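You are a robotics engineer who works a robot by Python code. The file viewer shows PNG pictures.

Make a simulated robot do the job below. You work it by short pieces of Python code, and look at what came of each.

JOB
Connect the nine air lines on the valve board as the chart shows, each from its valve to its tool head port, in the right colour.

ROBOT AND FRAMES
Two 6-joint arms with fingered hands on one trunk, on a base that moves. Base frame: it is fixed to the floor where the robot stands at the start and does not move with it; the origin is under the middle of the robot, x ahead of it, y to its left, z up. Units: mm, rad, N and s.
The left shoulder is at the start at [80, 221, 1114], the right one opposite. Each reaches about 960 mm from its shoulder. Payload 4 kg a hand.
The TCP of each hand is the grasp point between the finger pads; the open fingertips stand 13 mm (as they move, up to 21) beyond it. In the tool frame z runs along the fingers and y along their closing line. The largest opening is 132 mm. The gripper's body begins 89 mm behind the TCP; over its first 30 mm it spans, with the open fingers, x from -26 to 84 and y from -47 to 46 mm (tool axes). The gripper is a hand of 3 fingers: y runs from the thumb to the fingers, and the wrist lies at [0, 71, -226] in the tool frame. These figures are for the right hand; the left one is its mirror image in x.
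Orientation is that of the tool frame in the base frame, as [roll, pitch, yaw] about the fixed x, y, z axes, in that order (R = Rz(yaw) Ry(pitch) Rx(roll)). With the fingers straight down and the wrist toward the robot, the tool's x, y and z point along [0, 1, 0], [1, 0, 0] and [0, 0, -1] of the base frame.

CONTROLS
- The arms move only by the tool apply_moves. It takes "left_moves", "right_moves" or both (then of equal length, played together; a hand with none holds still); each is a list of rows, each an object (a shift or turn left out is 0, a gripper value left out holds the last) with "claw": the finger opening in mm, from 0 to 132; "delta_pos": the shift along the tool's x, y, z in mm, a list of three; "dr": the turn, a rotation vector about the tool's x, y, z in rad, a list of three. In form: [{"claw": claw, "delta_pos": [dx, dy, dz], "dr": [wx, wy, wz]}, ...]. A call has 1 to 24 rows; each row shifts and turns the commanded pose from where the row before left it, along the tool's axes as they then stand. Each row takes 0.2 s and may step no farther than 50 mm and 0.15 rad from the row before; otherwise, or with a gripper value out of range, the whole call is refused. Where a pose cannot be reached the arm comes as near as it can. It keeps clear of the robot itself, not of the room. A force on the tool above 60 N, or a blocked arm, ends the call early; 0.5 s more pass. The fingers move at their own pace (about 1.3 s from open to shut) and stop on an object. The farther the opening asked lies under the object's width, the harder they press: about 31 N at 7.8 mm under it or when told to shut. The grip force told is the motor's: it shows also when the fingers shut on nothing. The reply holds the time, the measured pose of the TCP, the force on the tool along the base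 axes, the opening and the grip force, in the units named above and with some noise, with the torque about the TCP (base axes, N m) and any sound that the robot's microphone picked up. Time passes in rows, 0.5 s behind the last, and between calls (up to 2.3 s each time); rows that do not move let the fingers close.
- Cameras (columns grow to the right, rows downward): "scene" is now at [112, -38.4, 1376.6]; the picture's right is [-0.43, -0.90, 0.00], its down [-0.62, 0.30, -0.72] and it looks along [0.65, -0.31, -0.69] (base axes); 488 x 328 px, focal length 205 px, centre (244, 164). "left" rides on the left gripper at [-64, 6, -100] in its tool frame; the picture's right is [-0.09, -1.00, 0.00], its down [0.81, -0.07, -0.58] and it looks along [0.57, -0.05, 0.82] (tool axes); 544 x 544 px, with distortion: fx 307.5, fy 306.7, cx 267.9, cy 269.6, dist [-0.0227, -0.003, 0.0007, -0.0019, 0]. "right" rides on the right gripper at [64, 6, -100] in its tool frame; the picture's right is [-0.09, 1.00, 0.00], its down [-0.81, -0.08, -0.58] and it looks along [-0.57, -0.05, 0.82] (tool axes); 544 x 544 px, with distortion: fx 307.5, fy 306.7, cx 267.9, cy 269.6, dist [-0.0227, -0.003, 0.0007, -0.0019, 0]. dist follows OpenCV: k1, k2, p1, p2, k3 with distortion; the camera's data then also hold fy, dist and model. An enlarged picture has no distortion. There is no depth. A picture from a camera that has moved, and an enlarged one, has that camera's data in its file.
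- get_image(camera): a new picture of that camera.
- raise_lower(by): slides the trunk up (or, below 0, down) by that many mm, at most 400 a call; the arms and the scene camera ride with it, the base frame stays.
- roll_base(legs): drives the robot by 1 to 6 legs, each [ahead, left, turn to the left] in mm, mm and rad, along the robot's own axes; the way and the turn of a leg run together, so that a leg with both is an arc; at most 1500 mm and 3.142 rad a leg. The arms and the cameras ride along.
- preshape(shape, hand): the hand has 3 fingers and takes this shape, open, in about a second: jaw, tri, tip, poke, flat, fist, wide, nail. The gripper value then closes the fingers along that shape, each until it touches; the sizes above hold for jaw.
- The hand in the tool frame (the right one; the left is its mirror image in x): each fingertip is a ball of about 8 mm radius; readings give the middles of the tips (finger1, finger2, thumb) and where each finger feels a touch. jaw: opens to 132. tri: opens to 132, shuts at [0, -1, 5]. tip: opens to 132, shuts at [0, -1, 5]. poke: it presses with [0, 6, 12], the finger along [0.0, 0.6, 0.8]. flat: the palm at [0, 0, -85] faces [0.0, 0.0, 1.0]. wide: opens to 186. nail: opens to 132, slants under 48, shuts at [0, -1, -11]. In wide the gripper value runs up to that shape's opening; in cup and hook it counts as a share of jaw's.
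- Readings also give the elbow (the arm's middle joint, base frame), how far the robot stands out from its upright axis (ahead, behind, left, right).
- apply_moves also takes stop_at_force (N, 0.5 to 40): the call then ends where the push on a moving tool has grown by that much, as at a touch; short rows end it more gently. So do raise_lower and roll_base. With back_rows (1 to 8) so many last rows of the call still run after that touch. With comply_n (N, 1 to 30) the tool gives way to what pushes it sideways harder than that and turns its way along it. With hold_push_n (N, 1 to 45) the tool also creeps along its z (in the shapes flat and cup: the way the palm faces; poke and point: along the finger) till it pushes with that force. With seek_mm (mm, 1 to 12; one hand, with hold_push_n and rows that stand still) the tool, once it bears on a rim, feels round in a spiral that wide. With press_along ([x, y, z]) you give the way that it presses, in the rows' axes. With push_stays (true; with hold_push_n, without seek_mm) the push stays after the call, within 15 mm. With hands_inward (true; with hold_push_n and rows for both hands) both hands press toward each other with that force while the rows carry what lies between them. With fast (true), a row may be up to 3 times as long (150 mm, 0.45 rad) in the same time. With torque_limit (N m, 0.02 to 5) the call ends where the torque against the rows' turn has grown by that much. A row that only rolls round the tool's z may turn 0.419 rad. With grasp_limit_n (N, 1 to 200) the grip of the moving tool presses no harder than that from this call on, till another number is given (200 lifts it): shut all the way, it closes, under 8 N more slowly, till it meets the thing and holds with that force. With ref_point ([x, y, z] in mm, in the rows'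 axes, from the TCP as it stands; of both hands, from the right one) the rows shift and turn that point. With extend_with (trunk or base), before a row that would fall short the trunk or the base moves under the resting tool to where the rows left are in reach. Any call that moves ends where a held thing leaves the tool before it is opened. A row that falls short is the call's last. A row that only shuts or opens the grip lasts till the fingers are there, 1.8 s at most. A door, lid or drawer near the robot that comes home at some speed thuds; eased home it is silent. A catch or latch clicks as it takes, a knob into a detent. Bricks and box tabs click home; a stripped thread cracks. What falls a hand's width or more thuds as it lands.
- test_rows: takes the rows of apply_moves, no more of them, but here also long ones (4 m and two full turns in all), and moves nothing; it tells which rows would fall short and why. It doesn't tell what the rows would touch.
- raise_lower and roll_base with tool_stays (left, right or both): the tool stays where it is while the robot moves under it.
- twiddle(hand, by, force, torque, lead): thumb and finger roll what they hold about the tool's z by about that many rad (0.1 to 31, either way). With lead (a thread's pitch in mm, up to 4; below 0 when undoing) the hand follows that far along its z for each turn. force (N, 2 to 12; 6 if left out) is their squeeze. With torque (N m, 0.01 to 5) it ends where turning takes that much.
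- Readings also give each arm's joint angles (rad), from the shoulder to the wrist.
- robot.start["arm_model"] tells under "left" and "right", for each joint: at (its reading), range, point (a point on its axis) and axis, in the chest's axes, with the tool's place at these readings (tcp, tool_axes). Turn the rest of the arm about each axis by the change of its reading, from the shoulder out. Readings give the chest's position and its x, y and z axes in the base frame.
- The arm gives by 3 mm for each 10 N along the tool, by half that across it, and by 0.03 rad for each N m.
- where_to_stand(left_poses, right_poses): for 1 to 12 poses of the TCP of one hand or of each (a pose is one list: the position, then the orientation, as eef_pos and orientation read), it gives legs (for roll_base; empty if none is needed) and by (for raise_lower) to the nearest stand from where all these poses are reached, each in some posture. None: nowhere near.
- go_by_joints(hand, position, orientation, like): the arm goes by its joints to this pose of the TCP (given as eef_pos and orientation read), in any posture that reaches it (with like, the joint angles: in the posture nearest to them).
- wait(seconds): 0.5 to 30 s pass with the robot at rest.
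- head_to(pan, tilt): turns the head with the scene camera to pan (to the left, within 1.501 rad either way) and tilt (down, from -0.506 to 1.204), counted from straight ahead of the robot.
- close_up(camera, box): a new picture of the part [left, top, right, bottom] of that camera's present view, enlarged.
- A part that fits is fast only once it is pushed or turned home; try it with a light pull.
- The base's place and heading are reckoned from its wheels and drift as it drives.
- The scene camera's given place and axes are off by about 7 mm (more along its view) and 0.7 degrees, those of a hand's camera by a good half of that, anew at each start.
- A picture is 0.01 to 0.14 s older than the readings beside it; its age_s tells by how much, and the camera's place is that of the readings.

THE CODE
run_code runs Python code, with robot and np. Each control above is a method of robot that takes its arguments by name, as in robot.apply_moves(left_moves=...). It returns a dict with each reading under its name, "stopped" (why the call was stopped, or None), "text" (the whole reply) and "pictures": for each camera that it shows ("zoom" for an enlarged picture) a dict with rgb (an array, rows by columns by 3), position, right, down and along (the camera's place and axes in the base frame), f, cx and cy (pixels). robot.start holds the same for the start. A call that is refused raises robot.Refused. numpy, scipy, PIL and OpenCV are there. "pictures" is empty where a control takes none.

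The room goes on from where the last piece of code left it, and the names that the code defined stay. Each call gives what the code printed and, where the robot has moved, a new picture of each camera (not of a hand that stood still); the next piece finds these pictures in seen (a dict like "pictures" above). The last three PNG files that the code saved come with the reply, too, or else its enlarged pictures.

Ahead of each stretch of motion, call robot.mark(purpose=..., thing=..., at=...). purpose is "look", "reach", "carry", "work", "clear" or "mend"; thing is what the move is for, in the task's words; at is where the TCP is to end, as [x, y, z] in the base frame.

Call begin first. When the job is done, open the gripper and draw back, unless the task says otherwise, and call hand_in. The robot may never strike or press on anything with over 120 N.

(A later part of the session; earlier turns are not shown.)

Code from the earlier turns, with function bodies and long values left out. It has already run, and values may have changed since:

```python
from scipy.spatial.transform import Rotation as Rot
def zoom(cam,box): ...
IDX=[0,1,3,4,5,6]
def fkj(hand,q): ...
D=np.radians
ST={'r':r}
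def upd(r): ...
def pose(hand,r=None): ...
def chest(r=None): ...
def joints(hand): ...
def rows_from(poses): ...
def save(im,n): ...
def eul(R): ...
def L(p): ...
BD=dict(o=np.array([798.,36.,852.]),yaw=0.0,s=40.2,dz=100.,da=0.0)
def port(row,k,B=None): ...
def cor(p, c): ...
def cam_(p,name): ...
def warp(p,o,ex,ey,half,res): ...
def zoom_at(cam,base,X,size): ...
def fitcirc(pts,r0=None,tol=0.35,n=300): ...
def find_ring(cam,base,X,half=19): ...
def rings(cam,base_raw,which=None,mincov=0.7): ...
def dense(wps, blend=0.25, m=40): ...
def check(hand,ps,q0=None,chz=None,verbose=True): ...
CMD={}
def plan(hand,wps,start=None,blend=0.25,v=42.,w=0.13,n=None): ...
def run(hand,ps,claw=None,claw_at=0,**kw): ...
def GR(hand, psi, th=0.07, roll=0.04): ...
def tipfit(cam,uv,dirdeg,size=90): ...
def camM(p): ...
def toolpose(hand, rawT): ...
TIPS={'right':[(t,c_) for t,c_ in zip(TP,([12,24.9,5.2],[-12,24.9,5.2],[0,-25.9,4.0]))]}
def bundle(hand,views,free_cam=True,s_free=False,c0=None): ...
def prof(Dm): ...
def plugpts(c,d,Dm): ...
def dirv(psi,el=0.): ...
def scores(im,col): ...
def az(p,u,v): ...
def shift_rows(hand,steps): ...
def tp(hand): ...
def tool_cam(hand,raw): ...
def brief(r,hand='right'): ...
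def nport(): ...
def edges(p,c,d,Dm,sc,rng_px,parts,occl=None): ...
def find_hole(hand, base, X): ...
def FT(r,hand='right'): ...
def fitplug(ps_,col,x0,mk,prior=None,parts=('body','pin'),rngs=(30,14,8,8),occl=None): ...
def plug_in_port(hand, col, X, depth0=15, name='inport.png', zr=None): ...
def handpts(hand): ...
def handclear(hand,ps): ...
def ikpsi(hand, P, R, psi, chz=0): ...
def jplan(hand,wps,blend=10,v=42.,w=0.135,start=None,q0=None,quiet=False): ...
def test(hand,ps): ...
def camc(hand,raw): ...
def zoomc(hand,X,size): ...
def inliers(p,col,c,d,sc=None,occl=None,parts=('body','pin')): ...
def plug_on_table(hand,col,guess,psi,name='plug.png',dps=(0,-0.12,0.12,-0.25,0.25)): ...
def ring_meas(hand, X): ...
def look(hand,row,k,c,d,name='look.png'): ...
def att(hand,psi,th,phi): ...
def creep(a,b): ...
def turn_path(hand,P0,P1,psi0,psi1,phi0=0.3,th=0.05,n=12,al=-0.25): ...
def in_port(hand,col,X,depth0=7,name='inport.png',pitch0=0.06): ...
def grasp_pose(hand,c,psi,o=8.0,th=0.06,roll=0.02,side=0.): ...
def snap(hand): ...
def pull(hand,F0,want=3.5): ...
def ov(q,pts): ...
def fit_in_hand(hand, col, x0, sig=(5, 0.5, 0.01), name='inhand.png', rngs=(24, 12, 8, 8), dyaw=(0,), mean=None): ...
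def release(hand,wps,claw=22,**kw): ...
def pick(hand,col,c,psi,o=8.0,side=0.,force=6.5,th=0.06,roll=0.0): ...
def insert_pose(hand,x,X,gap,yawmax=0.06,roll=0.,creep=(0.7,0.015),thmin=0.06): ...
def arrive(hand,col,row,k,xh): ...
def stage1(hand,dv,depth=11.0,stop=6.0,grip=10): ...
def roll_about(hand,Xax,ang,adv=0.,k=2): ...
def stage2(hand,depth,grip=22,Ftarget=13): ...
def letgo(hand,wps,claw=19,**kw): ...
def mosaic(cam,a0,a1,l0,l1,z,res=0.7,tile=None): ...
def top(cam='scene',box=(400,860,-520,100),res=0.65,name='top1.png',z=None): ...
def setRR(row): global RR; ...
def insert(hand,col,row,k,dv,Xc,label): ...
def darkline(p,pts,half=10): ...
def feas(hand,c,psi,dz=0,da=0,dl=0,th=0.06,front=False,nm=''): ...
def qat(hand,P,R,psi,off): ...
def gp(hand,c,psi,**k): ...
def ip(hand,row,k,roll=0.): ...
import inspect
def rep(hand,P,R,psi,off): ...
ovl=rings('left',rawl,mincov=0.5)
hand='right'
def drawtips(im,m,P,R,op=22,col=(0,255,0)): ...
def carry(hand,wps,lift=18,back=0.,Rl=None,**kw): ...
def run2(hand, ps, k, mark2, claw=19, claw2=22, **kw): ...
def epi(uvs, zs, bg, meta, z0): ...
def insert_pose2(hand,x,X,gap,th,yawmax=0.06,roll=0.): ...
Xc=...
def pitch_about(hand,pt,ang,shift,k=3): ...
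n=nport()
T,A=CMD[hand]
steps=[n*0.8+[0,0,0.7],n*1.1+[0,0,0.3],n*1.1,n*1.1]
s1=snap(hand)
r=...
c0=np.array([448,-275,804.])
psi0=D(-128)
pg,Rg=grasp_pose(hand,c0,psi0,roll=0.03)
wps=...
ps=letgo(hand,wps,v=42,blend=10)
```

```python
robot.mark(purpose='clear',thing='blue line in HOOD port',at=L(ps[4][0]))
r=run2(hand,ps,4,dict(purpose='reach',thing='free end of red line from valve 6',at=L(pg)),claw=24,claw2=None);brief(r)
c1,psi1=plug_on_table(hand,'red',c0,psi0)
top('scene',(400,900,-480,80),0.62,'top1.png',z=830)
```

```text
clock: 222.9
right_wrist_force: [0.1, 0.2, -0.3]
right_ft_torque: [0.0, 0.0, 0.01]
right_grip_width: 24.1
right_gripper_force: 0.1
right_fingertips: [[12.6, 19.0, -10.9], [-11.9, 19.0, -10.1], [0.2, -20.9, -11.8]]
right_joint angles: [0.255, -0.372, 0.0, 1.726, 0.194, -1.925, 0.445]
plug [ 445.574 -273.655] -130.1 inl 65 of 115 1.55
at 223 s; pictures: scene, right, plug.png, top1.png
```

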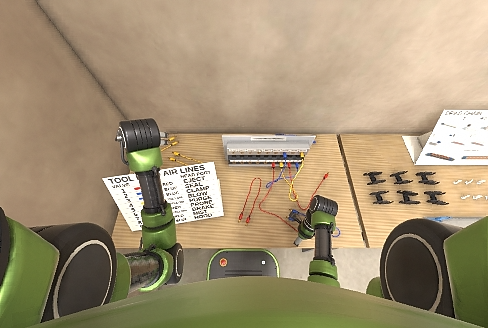

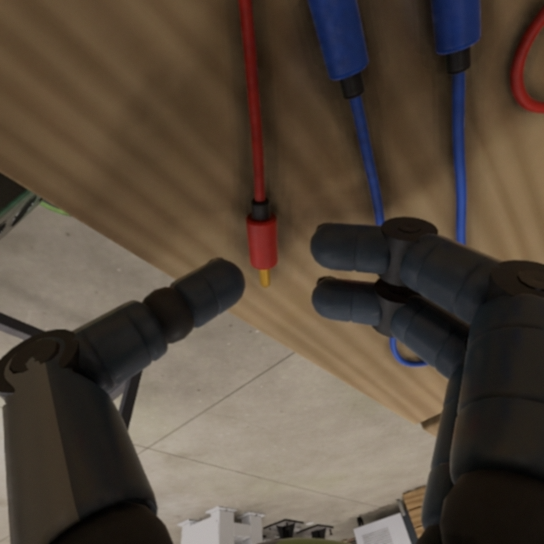

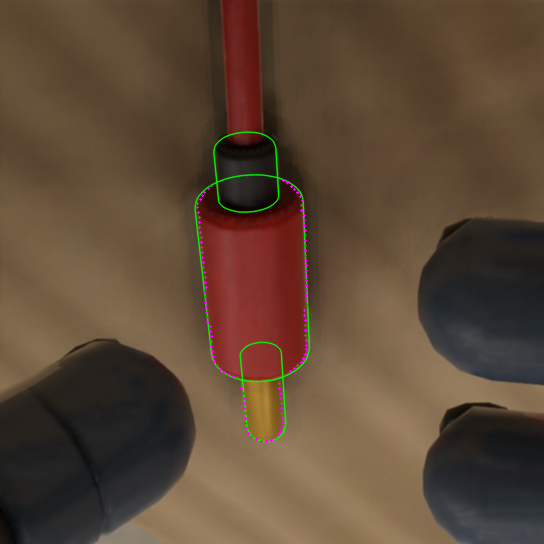

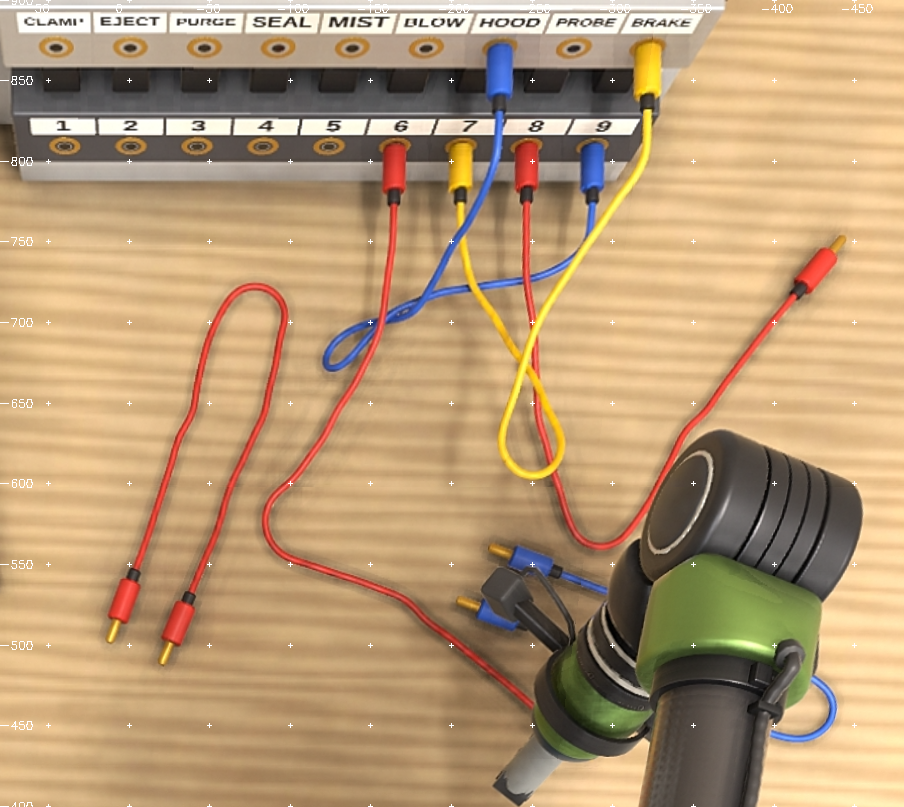

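```python
print(pose(hand)[0],CMD[hand][0],chest()[0])
H_=pick(hand,'red',c1,psi1,o=8.0,side=0.0,th=0.06,roll=0.03,claw=21,force=7)
```

```text
[ 450.15  -270.925  834.1  ] [ 453.069 -269.34   832.5  ] [ 201.065  -13.53  1539.   ]
down 798.7 None [ 0.405  0.074 -0.26 ]
down 797.9 [None, None, [4.9, -18.2, -2.2]] [ 0.15  -0.051  1.19 ]
in hand [-9.8  0.1 -5.2] yaw -0.8 el 3.4 tip [-37.7  -0.3  -3.6] inl 259 of 323 0.71
shut 9.1 7.0 [[12.4, 10.7, -11.6], [-11.2, 11.9, -11.2], [0.2, -13.0, -12.9]] [[12.4, 5.0, -10.4], [-10.3, 5.8, -9.5], [-0.4, -6.6, -10.5]] 799.0
in hand [-9.4  0.1 -5.9] yaw -3.7 el 3.4 tip [-37.3  -1.7  -4.2] inl 154 of 217 1.13
at 227 s; pictures: scene, right, inhand0.png, inhand.png
```

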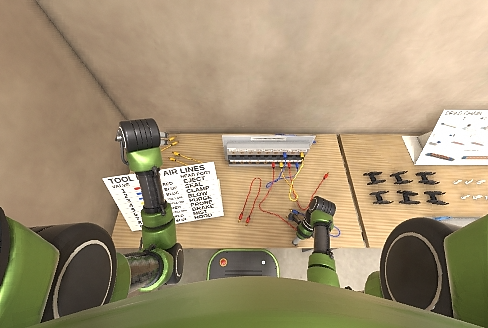

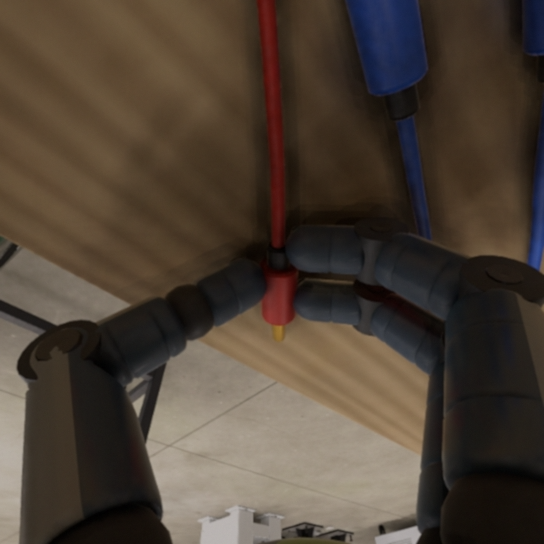

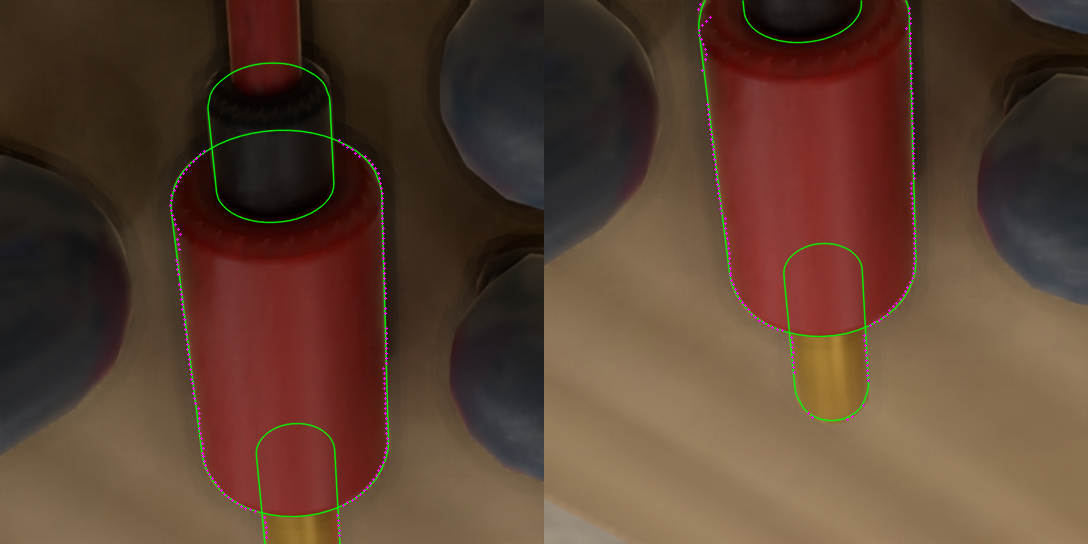

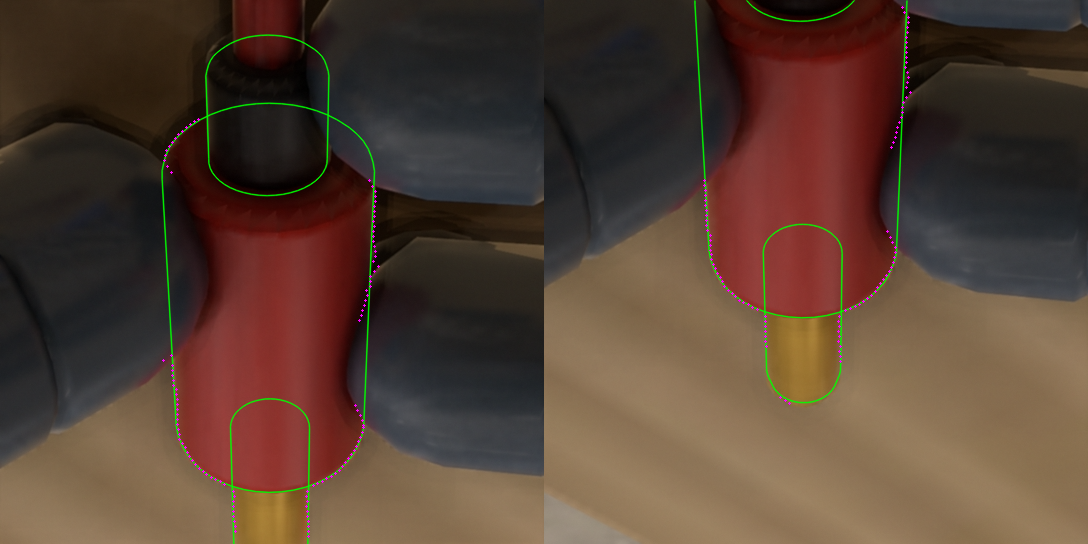

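```python
pi_,Ri=insert_pose(hand,H_[0],port(1,8)+[0,-0.8,0],13.0,roll=0.13,creep=(0.3,0))
wps=[([485,-228,850],att(hand,D(-92),0.08,0.24),D(-92)),([560,-185,915],att(hand,D(-42),0.2,0.36),D(-42)),([660,-212,962],att(hand,D(-10),0.2,0.2),D(-10)),(pi_+[-10,1,17],Ri),(pi_,Ri)]
ps=carry(hand,wps,Rl=att(hand,psi1,0.06,0.09),v=34,blend=9)
for p_,R_ in ps: print(p_.round(),end=' ')
print()
def arrive(hand,col,row,k,xh):
    x,c,d=fit_in_hand(hand,col,xh+[0,0,0.3,0,0.0],sig=(0.5,2,0.08),mean=xh,dyaw=(0,-0.05,0.05))
    dv,Xc=look(hand,row,k,c,d);print('world pitch',np.degrees((CMD[hand][1]@d)[2]).round(1),'yaw',np.degrees((CMD[hand][1]@d)[1]-BD['yaw']).round(1))
    return x,c,d,dv,Xc
if test(hand,ps):
    robot.mark(purpose='carry',thing='red line from valve 6 to PROBE port',at=L(pi_))
    r=run(hand,ps);brief(r)
    setRR(1); xh,ch_,dh,dv,Xc=arrive(hand,'red',1,8,H_[0])
```

```text
rows 21 margin 0.1 err 0.1 arm {'wall': 248, 'board': 74, 'chart': 280, 'table': 117} hand {'table': 4, 'wall': 244, 'chart': 244, 'board': 29} end q [-0.08  0.17  1.5  -0.57 -1.62 -1.57]
[ 451. -268.  797.] [ 451. -268.  801.] [ 451. -268.  808.] [ 452. -266.  816.] [ 457. -261.  825.] [ 463. -254.  831.] [ 469. -246.  837.] [ 476. -239.  843.] [ 484. -231.  849.] [ 493. -224.  857.] [ 503. -217.  866.] [ 515. -211.  876.] [ 526. -205.  885.] [ 537. -198.  895.] [ 549. -191.  906.] [ 564. -187.  916.] [ 587. -192.  928.] [ 610. -199.  939.] [ 631. -204.  949.] [ 652. -210.  958.] [ 680. -219.  961.] [ 711. -230.  959.] [ 734. -237.  951.] [ 742. -238.  942.] 
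every row is in reach
clock: 232.4
right_wrist_force: [0.0, 0.0, -0.1]
right_ft_torque: [-0.02, -0.01, 0.0]
right_grip_width: 9.0
right_gripper_force: 7.3
right_fingertips: [[12.4, 10.7, -11.6], [-11.2, 11.9, -11.2], [0.2, -13.0, -12.9]]
right_touch: [[11.7, 5.0, -10.1], [-10.4, 6.1, -10.1], [-0.6, -5.6, -10.9]]
right_joint angles: [-0.077, 0.164, 0.0, 1.517, -0.571, -1.616, -1.576]
in hand [-9.3  0.1 -6. ] yaw -4.2 el 1.6 tip [-37.2  -1.9  -5.2] inl 113 of 159 0.53
ring off [ 0.  -0.4  1. ] r 9.209 cov 0.97 range diff 1.8
port - tip [13.8  1.  -0.8] port [ 793.1 -238.   948.3]
world pitch 1.6 yaw -1.5
at 232 s; pictures: scene, right, inhand.png, look.png
```

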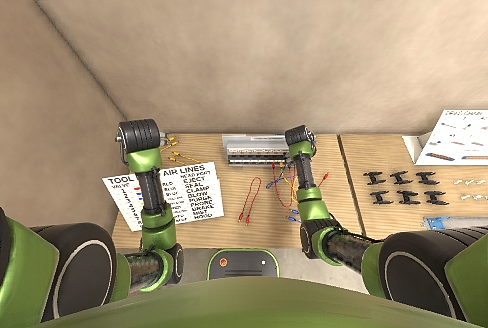

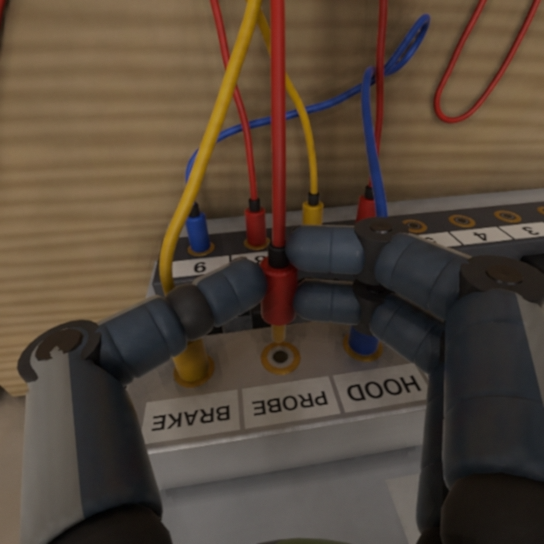

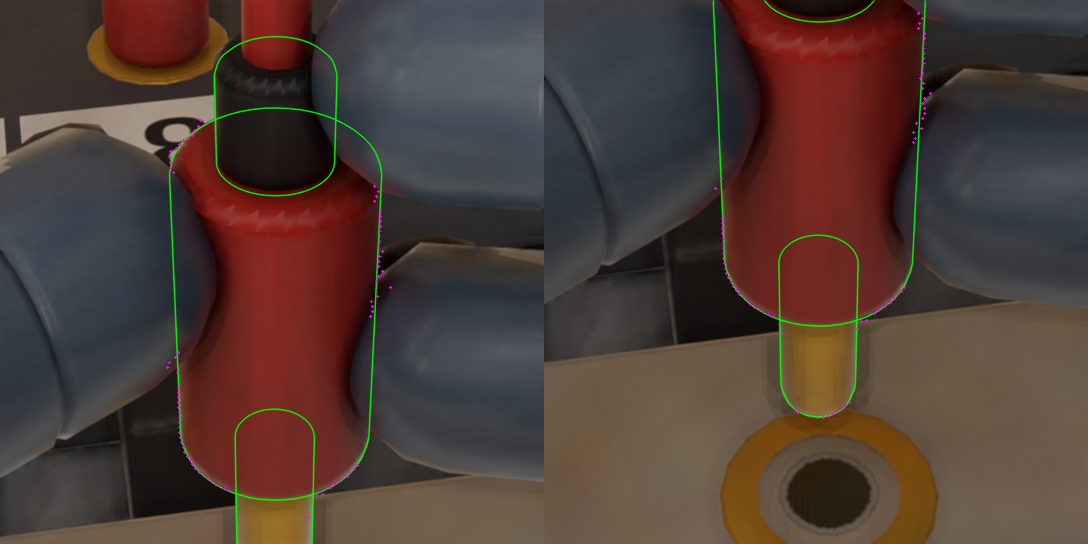

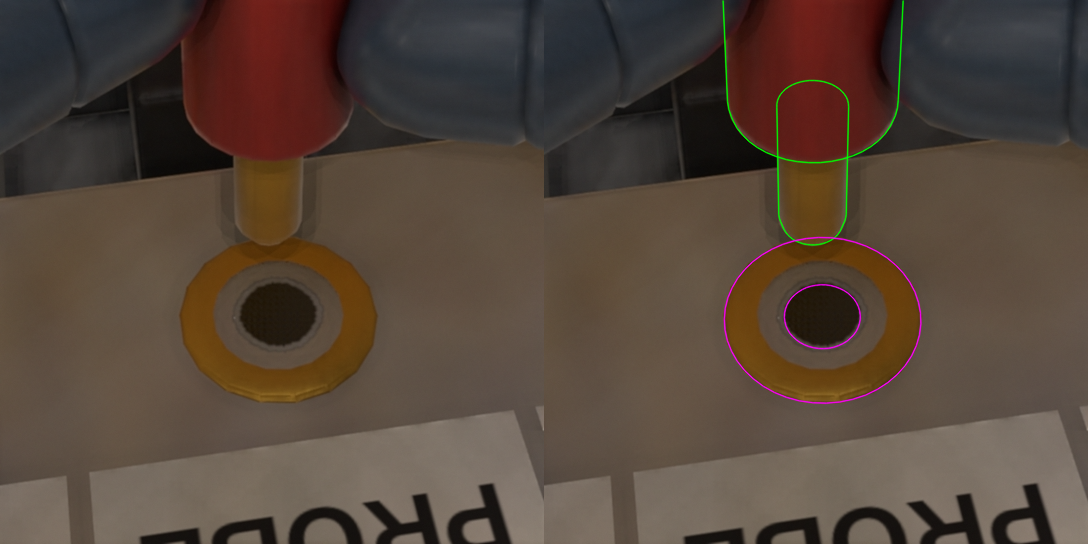

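```python
ok=insert(hand,'red',1,8,dv+[0,0,0.5],Xc,'red line into PROBE port');print(ok)
```

```text
F (array([-5.318, -1.408,  1.8  ]), array([ 0.014, -0.048,  0.01 ])) grip 7.9 10.3 [[12.0, 5.1, -9.4], [-11.6, 6.3, -9.7], [0.5, -6.3, -11.8]] depth by arm 8.0 None
ring (array([ 794.3, -238.2,  948.9]), 0.72) depth 9.1 yaw,pitch [-1.7  1.1] [ 0.2 -0.3] inl 38 48
home: [] stopped in row 8 (right hand): the force F (array([-7.09 , -1.392,  4.1  ]), array([ 0.005, -0.092,  0.03 ])) grip 6.3 5.5 [[8.2, 4.6, -5.0], [-11.2, 6.2, -8.0], [0.5, -6.4, -10.9]] [ 768.144 -237.665  942.398]
False
at 237 s; pictures: scene, right, inport.png, snap.png
```

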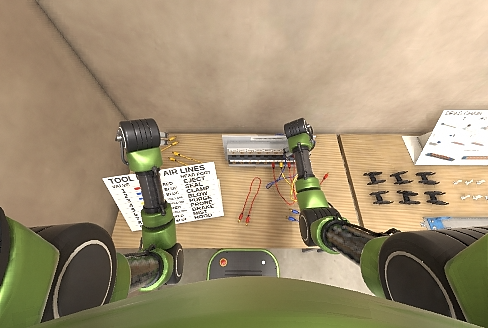

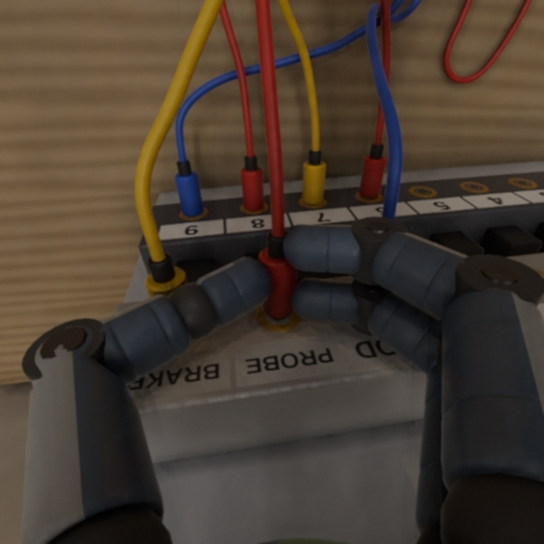

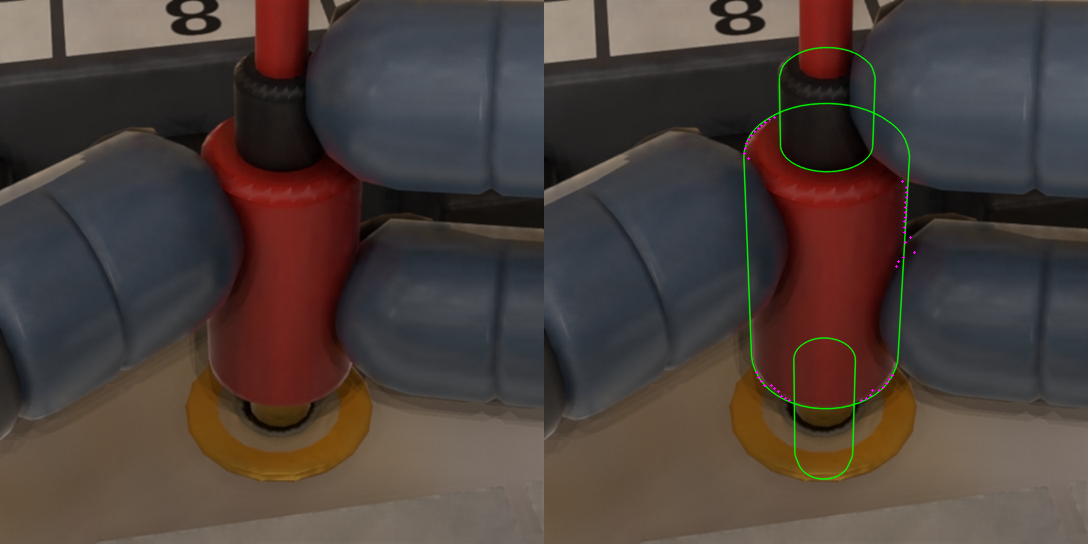

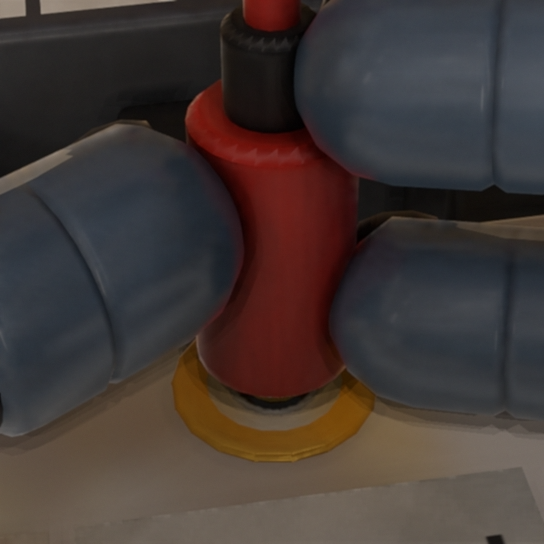

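```python
x,X1=in_port(hand,'red',Xc,depth0=12,pitch0=0.02)
print(ST['r']['text'][:900])
save(zoom('right',[100,180,460,420])['rgb'],'right.png')
```

```text
ring (array([ 792.3, -237.6,  946.2]), 0.61) depth 10.7 yaw,pitch [-0.6  2.9] [0.3 0.2] inl 31 51
clock: 237.2
left_eef_pos: [757.2, 94.7, 1188.3]
left_orientation: [3.14, -0.547, -0.358]
left_wrist_force: [-0.4, -0.7, 0.3]
left_ft_torque: [-0.01, 0.01, 0.0]
left_grip_width: 33.3
left_gripper_force: 0.1
left_shape: jaw
left_fingertips: [[-11.9, 25.4, 4.7], [11.6, 24.9, 5.2], [-0.5, -26.2, 3.7]]
left_joint angles: [0.096, -0.012, 0.0, 2.377, -0.599, -1.681, -1.831]
left_elbow: [357.6, 119.6, 1166.4]
right_eef_pos: [673.5, -438.1, 942.6]
right_orientation: [3.012, 0.06, 2.923]
right_wrist_force: [-7.2, 0.6, 4.1]
right_ft_torque: [-0.02, -0.09, 0.03]
right_grip_width: 6.3
right_gripper_force: 5.5
right_shape: nail
right_fingertips: [[12.3, 9.7, -10.8], [-13.0, 12.3, -9.7], [0.2, -12.2, -14.0]]
right_touch: [[8.2, 4.6, -5.0], [-11.2, 6.2, -8.0], [0.5, -6.4, -10.9]]
right_joint angles: [-0.072, 0.25, 0.0, 1.403, -0.569, -1.599, -1.569]
right_elbow: [331.3, -326.0, 1182.7]
right joints all
at 237 s; pictures: inport.png, right.png
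```

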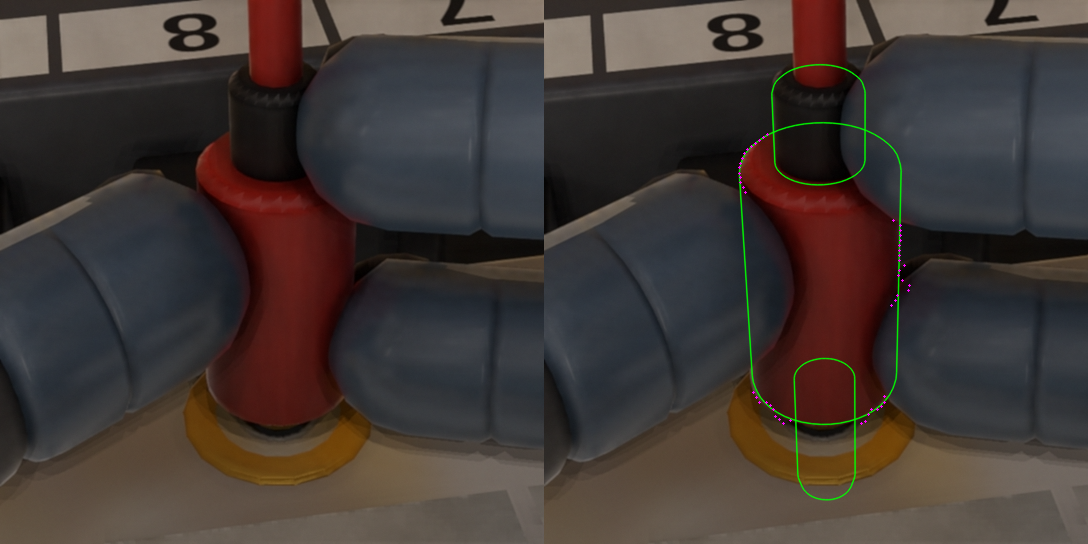

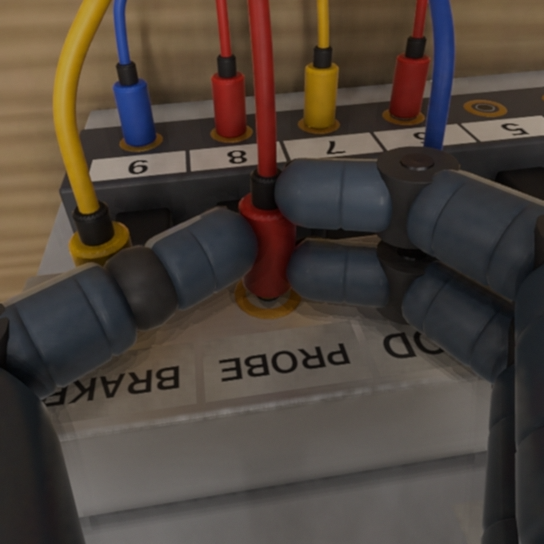

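```python
T,A=CMD[hand]
steps=[np.array([0,-0.4,1.5]),n*1.5,n*1.5,n*1.5,n*1.5]
rows=shift_rows(hand,steps);rows[0]['claw']=0
r=upd(robot.apply_moves(right_moves=rows+[{},{}],stop_at_force=12,grasp_limit_n=20))
full=T+np.sum(steps,0);m=(pose(hand)[0]+tp(hand)[0])/2
CMD[hand]=(full+n*((m-full)@n),A) if r['stopped'] else (full,A)
print([l for l in r['text'].split('\n') if 'heard' in l],r['stopped'],FT(r,hand),r[hand+'_grip_width'],r[hand+'_gripper_force'],r.get(hand+'_touch'),m,full)
save(snap(hand),'snap.png')
```

```text
[] None (array([-16.321,  -0.149,   4.55 ]), array([-0.021, -0.11 ,  0.03 ])) 6.3 4.8 [[8.4, 5.0, -5.1], [-10.6, 5.6, -8.2], [0.0, -5.3, -10.6]] [ 768.279 -238.026  942.375] [ 774.143 -237.985  942.974]
at 239 s; pictures: scene, snap.png
```

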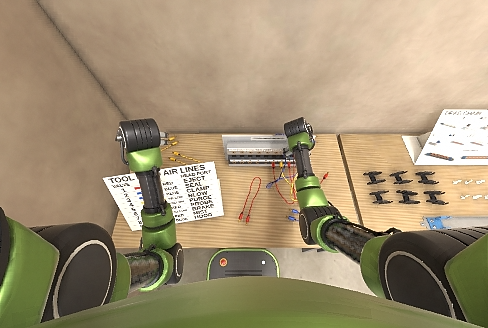

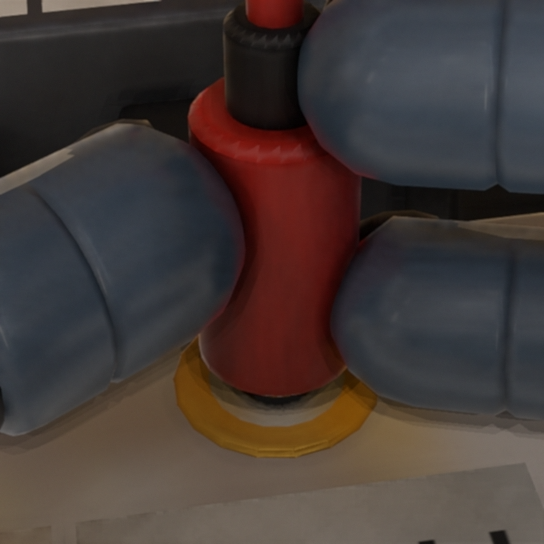

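```python
T,A=CMD[hand]
steps=[np.array([0,0,1.0]),np.array([0,0,1.0])+n*0.4]
r=upd(robot.apply_moves(right_moves=shift_rows(hand,steps)+[{},{}]))
CMD[hand]=(T+np.sum(steps,0),A)
print([l for l in r['text'].split('\n') if 'heard' in l],r['stopped'],FT(r,hand),r[hand+'_grip_width'],r[hand+'_gripper_force'],r.get(hand+'_touch'),pose(hand)[0],CMD[hand][0])
save(snap(hand),'snap.png')
```

```text
['heard: snap'] None (array([-12.204,   0.034,   1.75 ]), array([-0.   , -0.073,  0.03 ])) 6.3 5.3 [[7.6, 5.1, -3.9], [-10.9, 6.0, -7.1], [-0.2, -4.8, -9.7]] [ 771.328 -238.142  943.9  ] [ 774.543 -237.981  944.974]
at 240 s; pictures: scene, snap.png
```

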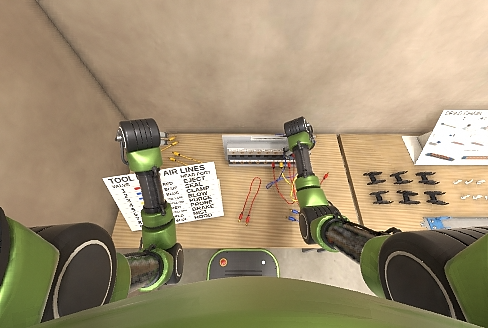

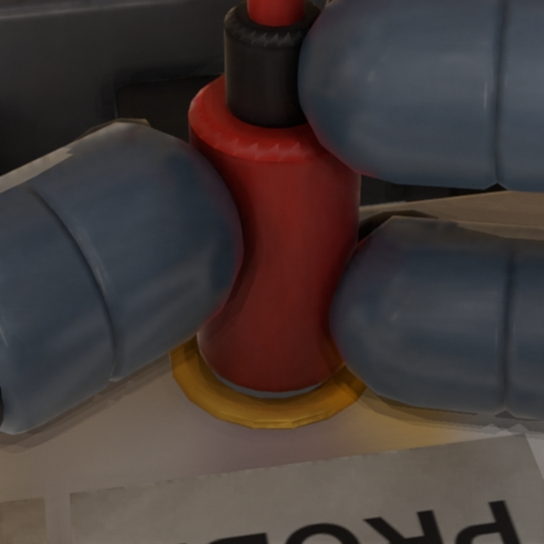

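```python
def pull(hand,F0,want=3.5):
    n=nport();back=F0*0.5+want*0.5;k=max(2,int(np.ceil(back/3.5)));sh=-n*back+[0,0,-0.13*(F0+want)]
    rows=shift_rows(hand,[sh/k]*k)+[{},{},{}]
    r=upd(robot.apply_moves(**{hand+'_moves':rows},grasp_limit_n=14))
    T,A=CMD[hand];CMD[hand]=(T+sh,A)
    print('pull',FT(r,hand)[0],'grip',r[hand+'_gripper_force'],r[hand+'_grip_width'],'cmd',CMD[hand][0],'meas',pose(hand)[0],r['stopped'],r.get('heard'))
    return r
def stage2(hand,depth,grip=20,Ftarget=12):
    n=nport();T,A=CMD[hand];F=FT(ST['r'],hand)[0];F0=max(0,-F@n);go=(15.5-depth)+(Ftarget-F0)*0.5;k=int(np.ceil(go/1.7))
    fix=np.array([0,np.clip(F[1]*0.25,-0.8,0.8)*(abs(F[1])>1.2),np.clip(F[2]*0.35,-1.2,1.2)*(abs(F[2])>0.9)])
    sag=0.15*max(0,Ftarget-F0)
    steps=[n*go/k+fix*(i==0)+np.array([0,0,sag/min(k,3)])*(i<3) for i in range(k)]
    rows=shift_rows(hand,steps);rows[0]['claw']=0
    r=upd(robot.apply_moves(**{hand+'_moves':rows+[{},{}]},stop_at_force=max(8,20-F0),grasp_limit_n=grip))
    full=T+np.sum(steps,0);m=(pose(hand)[0]+tp(hand)[0])/2
    CMD[hand]=(full+n*((m-full)@n),A) if r['stopped'] else (full,A)
    print('home:',[l for l in r['text'].split('\n') if 'heard' in l],r['stopped'] and r['stopped'][:40],'F',FT(r,hand),'grip',r[hand+'_grip_width'],r[hand+'_gripper_force'],r.get(hand+'_touch'),m)
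    ST['snap']='snap' in r['text']
    return r
s1=snap(hand);r=pull(hand,12.2,want=3.5);save(np.concatenate([s1,snap(hand)],1),'snap.png')
top('scene',(400,900,-480,120),0.62,'top1.png',z=806)
```

```text
pull [ 3.02 -0.42  1.36] grip 9.7 5.8 cmd [ 766.694 -238.06   942.933] meas [ 770.161 -237.33   944.   ] None None
at 241 s; pictures: scene, snap.png, top1.png
```

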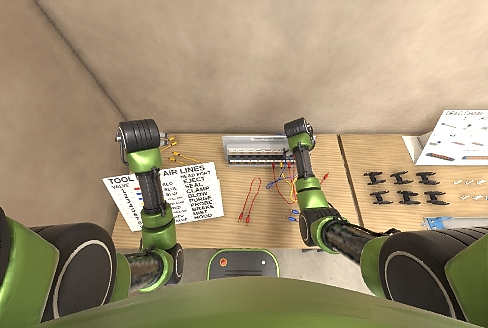

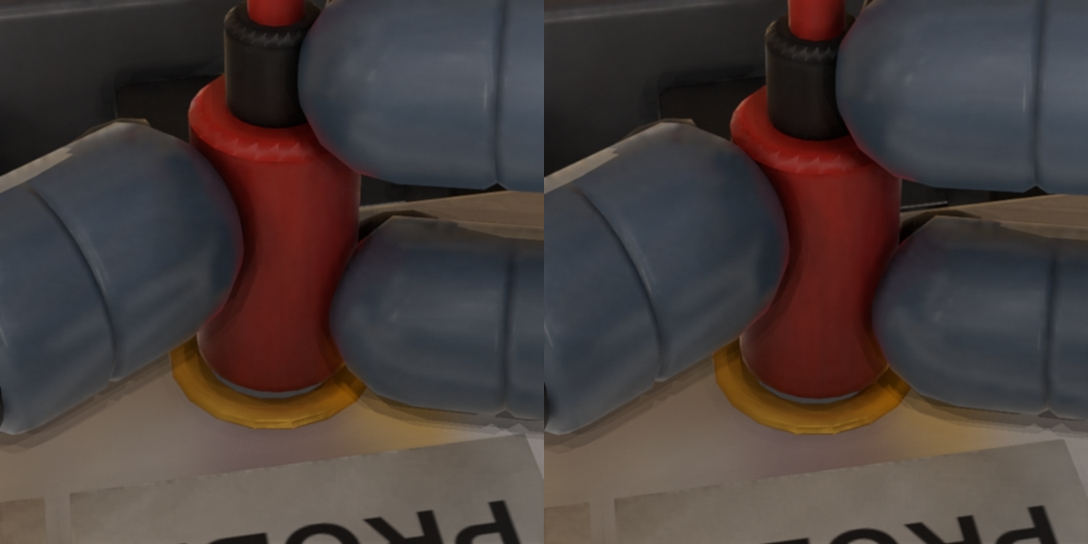

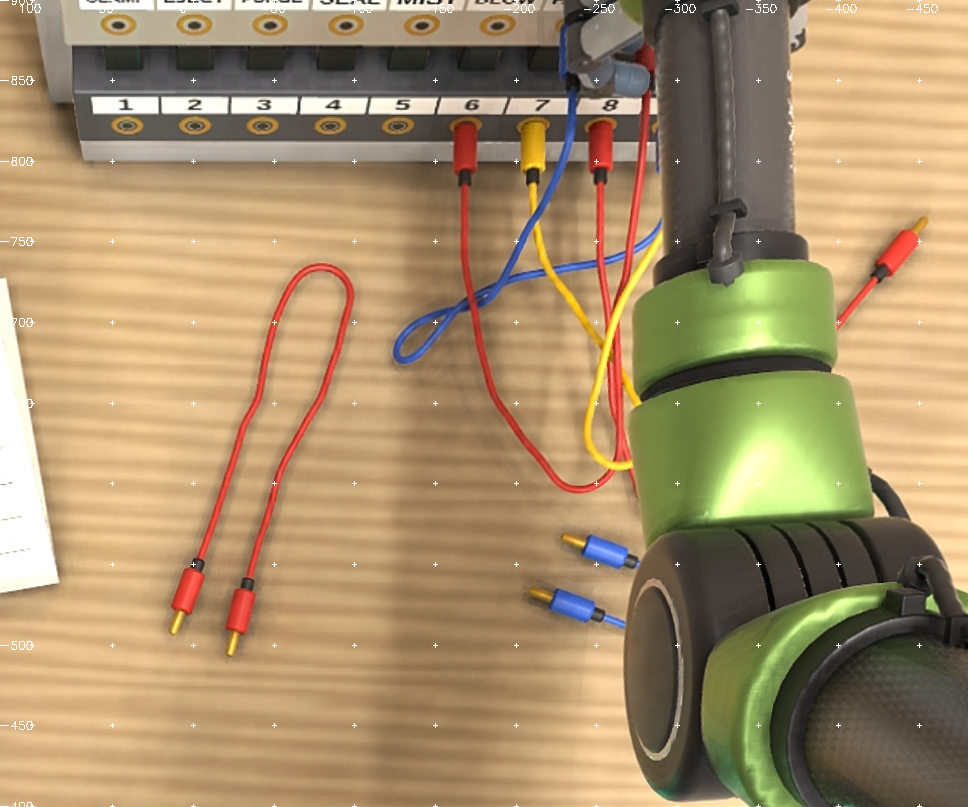

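```python
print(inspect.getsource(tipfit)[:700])
tl=[tipfit('left',(207,217),-20),tipfit('left',(208,271),-20),tipfit('left',(338,258),-135)]
save(np.concatenate([t['im'] for t in tl],1),'tips.png')
ft=np.mean([robot.get_image(camera='left').get('left_fingertips',ST['r']['left_fingertips']) for _ in range(1)],0)
print(ft,[(t['uv'].round(1),round(t['r'],1),len(t['pts'])) for t in tl])
```

```text
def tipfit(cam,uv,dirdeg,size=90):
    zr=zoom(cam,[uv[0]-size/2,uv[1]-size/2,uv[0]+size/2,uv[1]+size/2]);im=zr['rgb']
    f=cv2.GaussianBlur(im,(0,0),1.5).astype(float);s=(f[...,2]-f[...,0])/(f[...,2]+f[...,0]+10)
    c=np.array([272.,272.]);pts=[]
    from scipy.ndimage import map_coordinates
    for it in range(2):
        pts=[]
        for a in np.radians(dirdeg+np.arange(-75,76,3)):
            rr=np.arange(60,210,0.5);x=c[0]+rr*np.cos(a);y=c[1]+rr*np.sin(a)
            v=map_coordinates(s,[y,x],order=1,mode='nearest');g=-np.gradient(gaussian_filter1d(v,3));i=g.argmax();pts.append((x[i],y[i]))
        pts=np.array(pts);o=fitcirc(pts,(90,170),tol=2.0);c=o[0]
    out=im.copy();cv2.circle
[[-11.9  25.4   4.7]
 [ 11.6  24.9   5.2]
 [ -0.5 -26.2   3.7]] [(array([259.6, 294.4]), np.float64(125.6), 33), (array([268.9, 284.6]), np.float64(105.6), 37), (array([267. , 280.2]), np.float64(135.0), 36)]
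at 241 s; pictures: tips.png
```

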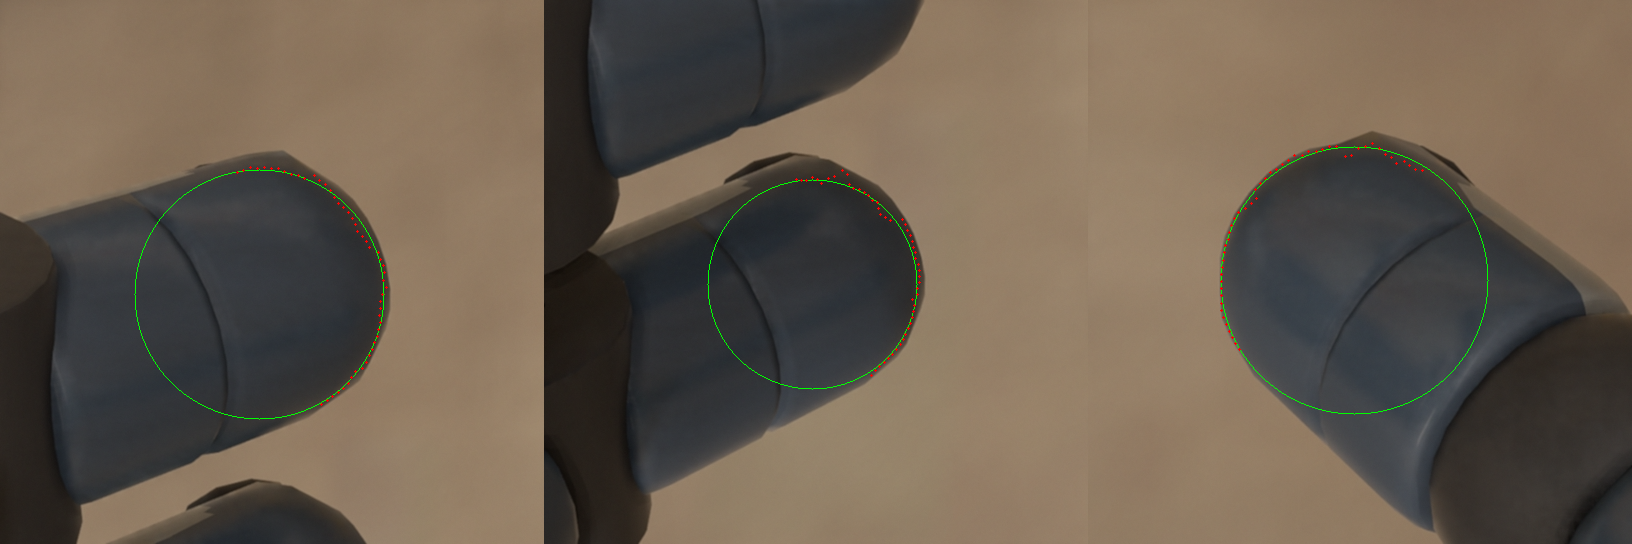

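```python
TIPS['left']=[(tl[0],[-12,24.9,5.2]),(tl[1],[12,24.9,5.2]),(tl[2],[0,-25.9,4.0])]
cR=np.array([522,-234,804.]);psR=D(74)
pgR,RgR=grasp_pose('right',cR,psR,side=-1.0,roll=0.02)
wR=[([640,-240,985],att('right',D(15),0.22,0.1),D(15)),([520,-242,935],att('right',D(55),0.16,0.0),D(55)),(pgR+[0,0,34],RgR,psR)]
psr=letgo('right',wR,v=42,blend=10)
for p_,R_ in psr: print(p_.round(),end=' ')
print();test('right',psr+[(pgR,RgR)])
CMD['left']=pose('left');print(CMD['left'][0])
cL=np.array([532,3,804.]);psL=D(163)
pgL,RgL=grasp_pose('left',cL,psL,side=-1.0,roll=0.02)
wL=[([620,30,1130],att('left',D(35),0.5,-0.35),D(35)),([545,-15,930],att('left',D(115),0.06,-0.3),D(115)),(pgL+[0,0,40],RgL,psL)]
psl=jplan('left',wL,v=44,blend=16)
for p_,R_ in psl: print(p_.round(),end=' ')
print();print(ST['info']['QQ'][::20][:,IDX].round(2));test('left',psl+[(pgL,RgL)])
```

```text
rows 13 margin 0.27 err 0.1 arm {'wall': 209, 'board': 50, 'chart': 288, 'table': 151} hand {'table': 21, 'wall': 230, 'chart': 292, 'board': 14} end q [ 0.02 -0.5   1.79 -0.2  -0.62 -2.73]
[ 767. -238.  943.] [ 768. -238.  943.] [ 768. -238.  945.] [ 767. -238.  951.] [ 758. -238.  964.] [ 727. -239.  973.] [ 688. -239.  979.] [ 648. -240.  982.] [ 620. -240.  976.] [ 599. -241.  968.] [ 578. -241.  959.] [ 556. -241.  950.] [ 533. -242.  939.] [ 520. -242.  916.] [ 519. -241.  879.] [ 519. -241.  848.] [ 519. -241.  832.] 
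every row is in reach
[ 700.242  299.305 1188.8  ]
rows 26 margin -0.37 err 0.1 arm {'wall': 283, 'board': 180, 'chart': 77, 'table': 155} hand {'table': 27, 'wall': 260, 'chart': 39, 'board': 157} end q [-0.47 -0.11  1.51  0.69 -1.37  1.63]
[ 700.  299. 1189.] [ 697.  287. 1186.] [ 689.  262. 1181.] [ 679.  227. 1173.] [ 667.  188. 1165.] [ 655.  149. 1156.] [ 644.  109. 1147.] [ 632.   69. 1138.] [ 618.   33. 1122.] [ 605.   21. 1091.] [ 596.   15. 1065.] [ 588.   11. 1044.] [ 580.    6. 1024.] [ 574.    2. 1007.] [568.  -1. 990.] [562.  -5. 975.] [557.  -8. 961.] [552. -11. 948.] [548. -12. 934.] [545. -12. 920.] [544. -10. 906.] [543.  -8. 892.] [542.  -5. 879.] [541.  -3. 866.] [541.  -1. 853.] [540.   1. 843.] [540.   2. 838.] 
[[ 0.1  -0.01  2.38 -0.6  -1.68 -1.83]
 [-0.01 -0.06  2.41 -0.62 -1.81 -1.59]
 [-0.15 -0.09  2.42 -0.64 -1.94 -1.35]
 [-0.3  -0.1   2.41 -0.66 -2.06 -1.11]
 [-0.47 -0.08  2.37 -0.68 -2.19 -0.87]
 [-0.63 -0.03  2.29 -0.69 -2.31 -0.63]
 [-0.76 -0.    2.2  -0.66 -2.38 -0.38]
 [-0.79 -0.05  2.17 -0.53 -2.32 -0.14]
 [-0.8  -0.09  2.14 -0.38 -2.25  0.1 ]
 [-0.8  -0.12  2.09 -0.22 -2.17  0.34]
 [-0.79 -0.13  2.03 -0.07 -2.1   0.58]
 [-0.78 -0.12  1.96  0.08 -2.02  0.82]
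 [-0.75 -0.1   1.86  0.23 -1.95  1.06]
 [-0.69 -0.08  1.75  0.38 -1.83  1.28]
 [-0.58 -0.1   1.64  0.54 -1.61  1.46]]
left hand would fall short: row 5, 6, 7, 8, 9, 10, 11, 12, 13, 14, 15, 16, 17, 18, 19, 20, 21, 22, 23, 24 (row 5: joint 5 at its end (1 is at the shoulder); short by 69.0 mm and 0.175 rad; another posture of the arm reaches the last pose; with extend_with the robot looks for a place from which the rows are in reach)
at 241 s; pictures: scene
```

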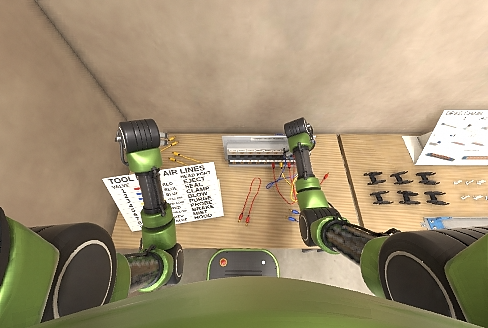

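```python
def qpos(hand,P,qw,q0):
    # joints with given wrist angles that put the TCP at P
    ch,Rb=chest();q=np.array(q0,float);q[4:]=qw;T=Rb.T@(np.array(P,float)-ch)
    for _ in range(40):
        t,a,J,_p=fkj(hand,q);e=(T-t)/300
        if np.linalg.norm(e)<1e-4:break
        J3=J[:3,:3];dq=J3.T@np.linalg.solve(J3@J3.T+1e-4*np.eye(3),e);q[[0,1,3]]+=dq*min(1,0.3/np.abs(dq).max())
    return q
q1=qpos('left',[610,20,1125],[-0.3,-1.72,-0.75],joints('left'))
wL=[q1,(pgL+[0,0,40],RgL,psL)]
psl=jplan('left',wL,v=44,blend=22)
for p_,R_ in psl: print(p_.round(),end=' ')
print();print(ST['info']['QQ'][::20][:,IDX].round(2));test('left',psl+[(pgL,RgL)])
```

```text
rows 29 margin 0.08 err 0.0 arm {'wall': 281, 'board': 190, 'chart': 83, 'table': 157} hand {'table': 27, 'wall': 263, 'chart': 39, 'board': 157} end q [-0.47 -0.11  1.51  0.69 -1.37  1.63]
[ 700.  299. 1189.] [ 695.  283. 1185.] [ 685.  251. 1178.] [ 672.  211. 1169.] [ 659.  170. 1159.] [ 646.  130. 1150.] [ 633.   90. 1141.] [ 619.   50. 1130.] [ 609.   26. 1114.] [ 604.   19. 1098.] [ 599.   17. 1081.] [ 595.   16. 1066.] [ 592.   15. 1050.] [ 588.   14. 1034.] [ 584.   13. 1019.] [ 580.   12. 1004.] [577.  12. 989.] [573.  11. 975.] [570.  10. 961.] [566.   9. 947.] [563.   8. 933.] [560.   7. 920.] [557.   6. 908.] [554.   6. 896.] [551.   5. 884.] [548.   4. 872.] [545.   4. 861.] [543.   3. 851.] [541.   2. 842.] [540.   2. 838.] 
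[[ 0.1  -0.01  2.38 -0.6  -1.68 -1.83]
 [ 0.02 -0.11  2.44 -0.55 -1.69 -1.65]
 [-0.07 -0.19  2.47 -0.5  -1.7  -1.47]
 [-0.18 -0.25  2.48 -0.45 -1.7  -1.29]
 [-0.29 -0.3   2.48 -0.4  -1.71 -1.11]
 [-0.41 -0.32  2.46 -0.35 -1.71 -0.93]
 [-0.51 -0.33  2.42 -0.29 -1.71 -0.73]
 [-0.54 -0.36  2.36 -0.2  -1.68 -0.51]
 [-0.54 -0.39  2.3  -0.1  -1.65 -0.27]
 [-0.56 -0.4   2.24  0.   -1.62 -0.03]
 [-0.57 -0.4   2.17  0.1  -1.58  0.21]
 [-0.58 -0.39  2.09  0.2  -1.55  0.45]
 [-0.59 -0.36  2.01  0.3  -1.51  0.69]
 [-0.58 -0.32  1.92  0.4  -1.48  0.93]
 [-0.56 -0.26  1.81  0.5  -1.44  1.17]
 [-0.52 -0.19  1.67  0.6  -1.41  1.41]]
every row is in reach
at 241 s; pictures: scene
```

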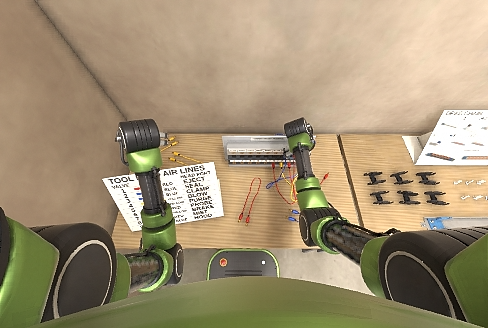

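```python
views_l=[('left',ovl)]
def run_both(psl,psr,cl=None,cr=None,**kw):
    rl,rr=rows_from(psl),rows_from(psr);N=max(len(rl),len(rr))
    rl+=[{} for _ in range(N-len(rl))];rr+=[{} for _ in range(N-len(rr))]
    if cl is not None: rl[0]['claw']=cl
    if cr is not None: rr[0]['claw']=cr
    k=int(np.ceil(N/24));sz=int(np.ceil(N/k))
    for i in range(0,N,sz):
        r=upd(robot.apply_moves(left_moves=rl[i:i+sz],right_moves=rr[i:i+sz],**kw))
        if r['stopped']: print('STOPPED',r['stopped']);CMD.clear();return r
    CMD['left'],CMD['right']=psl[-1],psr[-1]
    for h in('left','right'): print(h,'err',(pose(h)[0]-CMD[h][0]).round(1),round(Rot.from_matrix(pose(h)[1].T@CMD[h][1]).magnitude(),3))
    return r
robot.mark(purpose='reach',thing='red line for valve 1',at=L(pgL))
r=upd(robot.preshape(shape='nail',hand='left'))
r=run_both(psl[:9],psr[:9],cl=22,cr=21)
rawl=robot.get_image(camera='left')['pictures']['left']
ov2=rings('left',rawl,mincov=0.6)
for k,o in ov2.items(): print('L',k,(o['X']-port(*k)).round(1),round(o['r'],2),round(o['cov'],2))
```

```text
left err [-0.2  1.9 -0.4] 0.005
right err [ 1.2 -0.5  1.6] 0.008
L (0, 1) [ 0.   1.5 -7.3] 9.76 1.0
L (0, 2) [ 0.   0.2 -7.3] 9.77 1.0
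L (0, 3) [ 0.  -1.3 -7.4] 9.77 1.0
L (0, 4) [ 0.  -2.7 -7.4] 9.8 1.0
L (0, 5) [ 0.  -4.2 -7.5] 9.8 1.0
L (0, 6) [ 0.  -5.6 -7.6] 9.82 0.75
L (0, 7) [ 0.  -7.1 -7.6] 9.88 0.78
L (0, 8) [ 0.  -8.6 -7.6] 9.79 0.75
L (1, 1) [ 0.   1.6 -3.6] 9.53 1.0
L (1, 2) [ 0.   0.4 -3.7] 9.55 1.0
L (1, 3) [ 0.  -0.9 -3.7] 9.54 1.0
L (1, 4) [ 0.  -2.2 -3.8] 9.57 1.0
L (1, 5) [ 0.  -3.4 -3.8] 9.54 1.0
L (1, 6) [ 0.  -4.8 -3.8] 9.5 1.0
L (1, 7) [ 0.  -6.3 -4. ] 9.55 0.72
L (1, 8) [ 0.  -7.6 -3.9] 9.55 0.78
L (1, 9) [ 0.  -8.9 -3.9] 9.58 0.78
at 244 s; pictures: scene, right, left, 807_zoom.png, 808_zoom.png, 809_zoom.png
```

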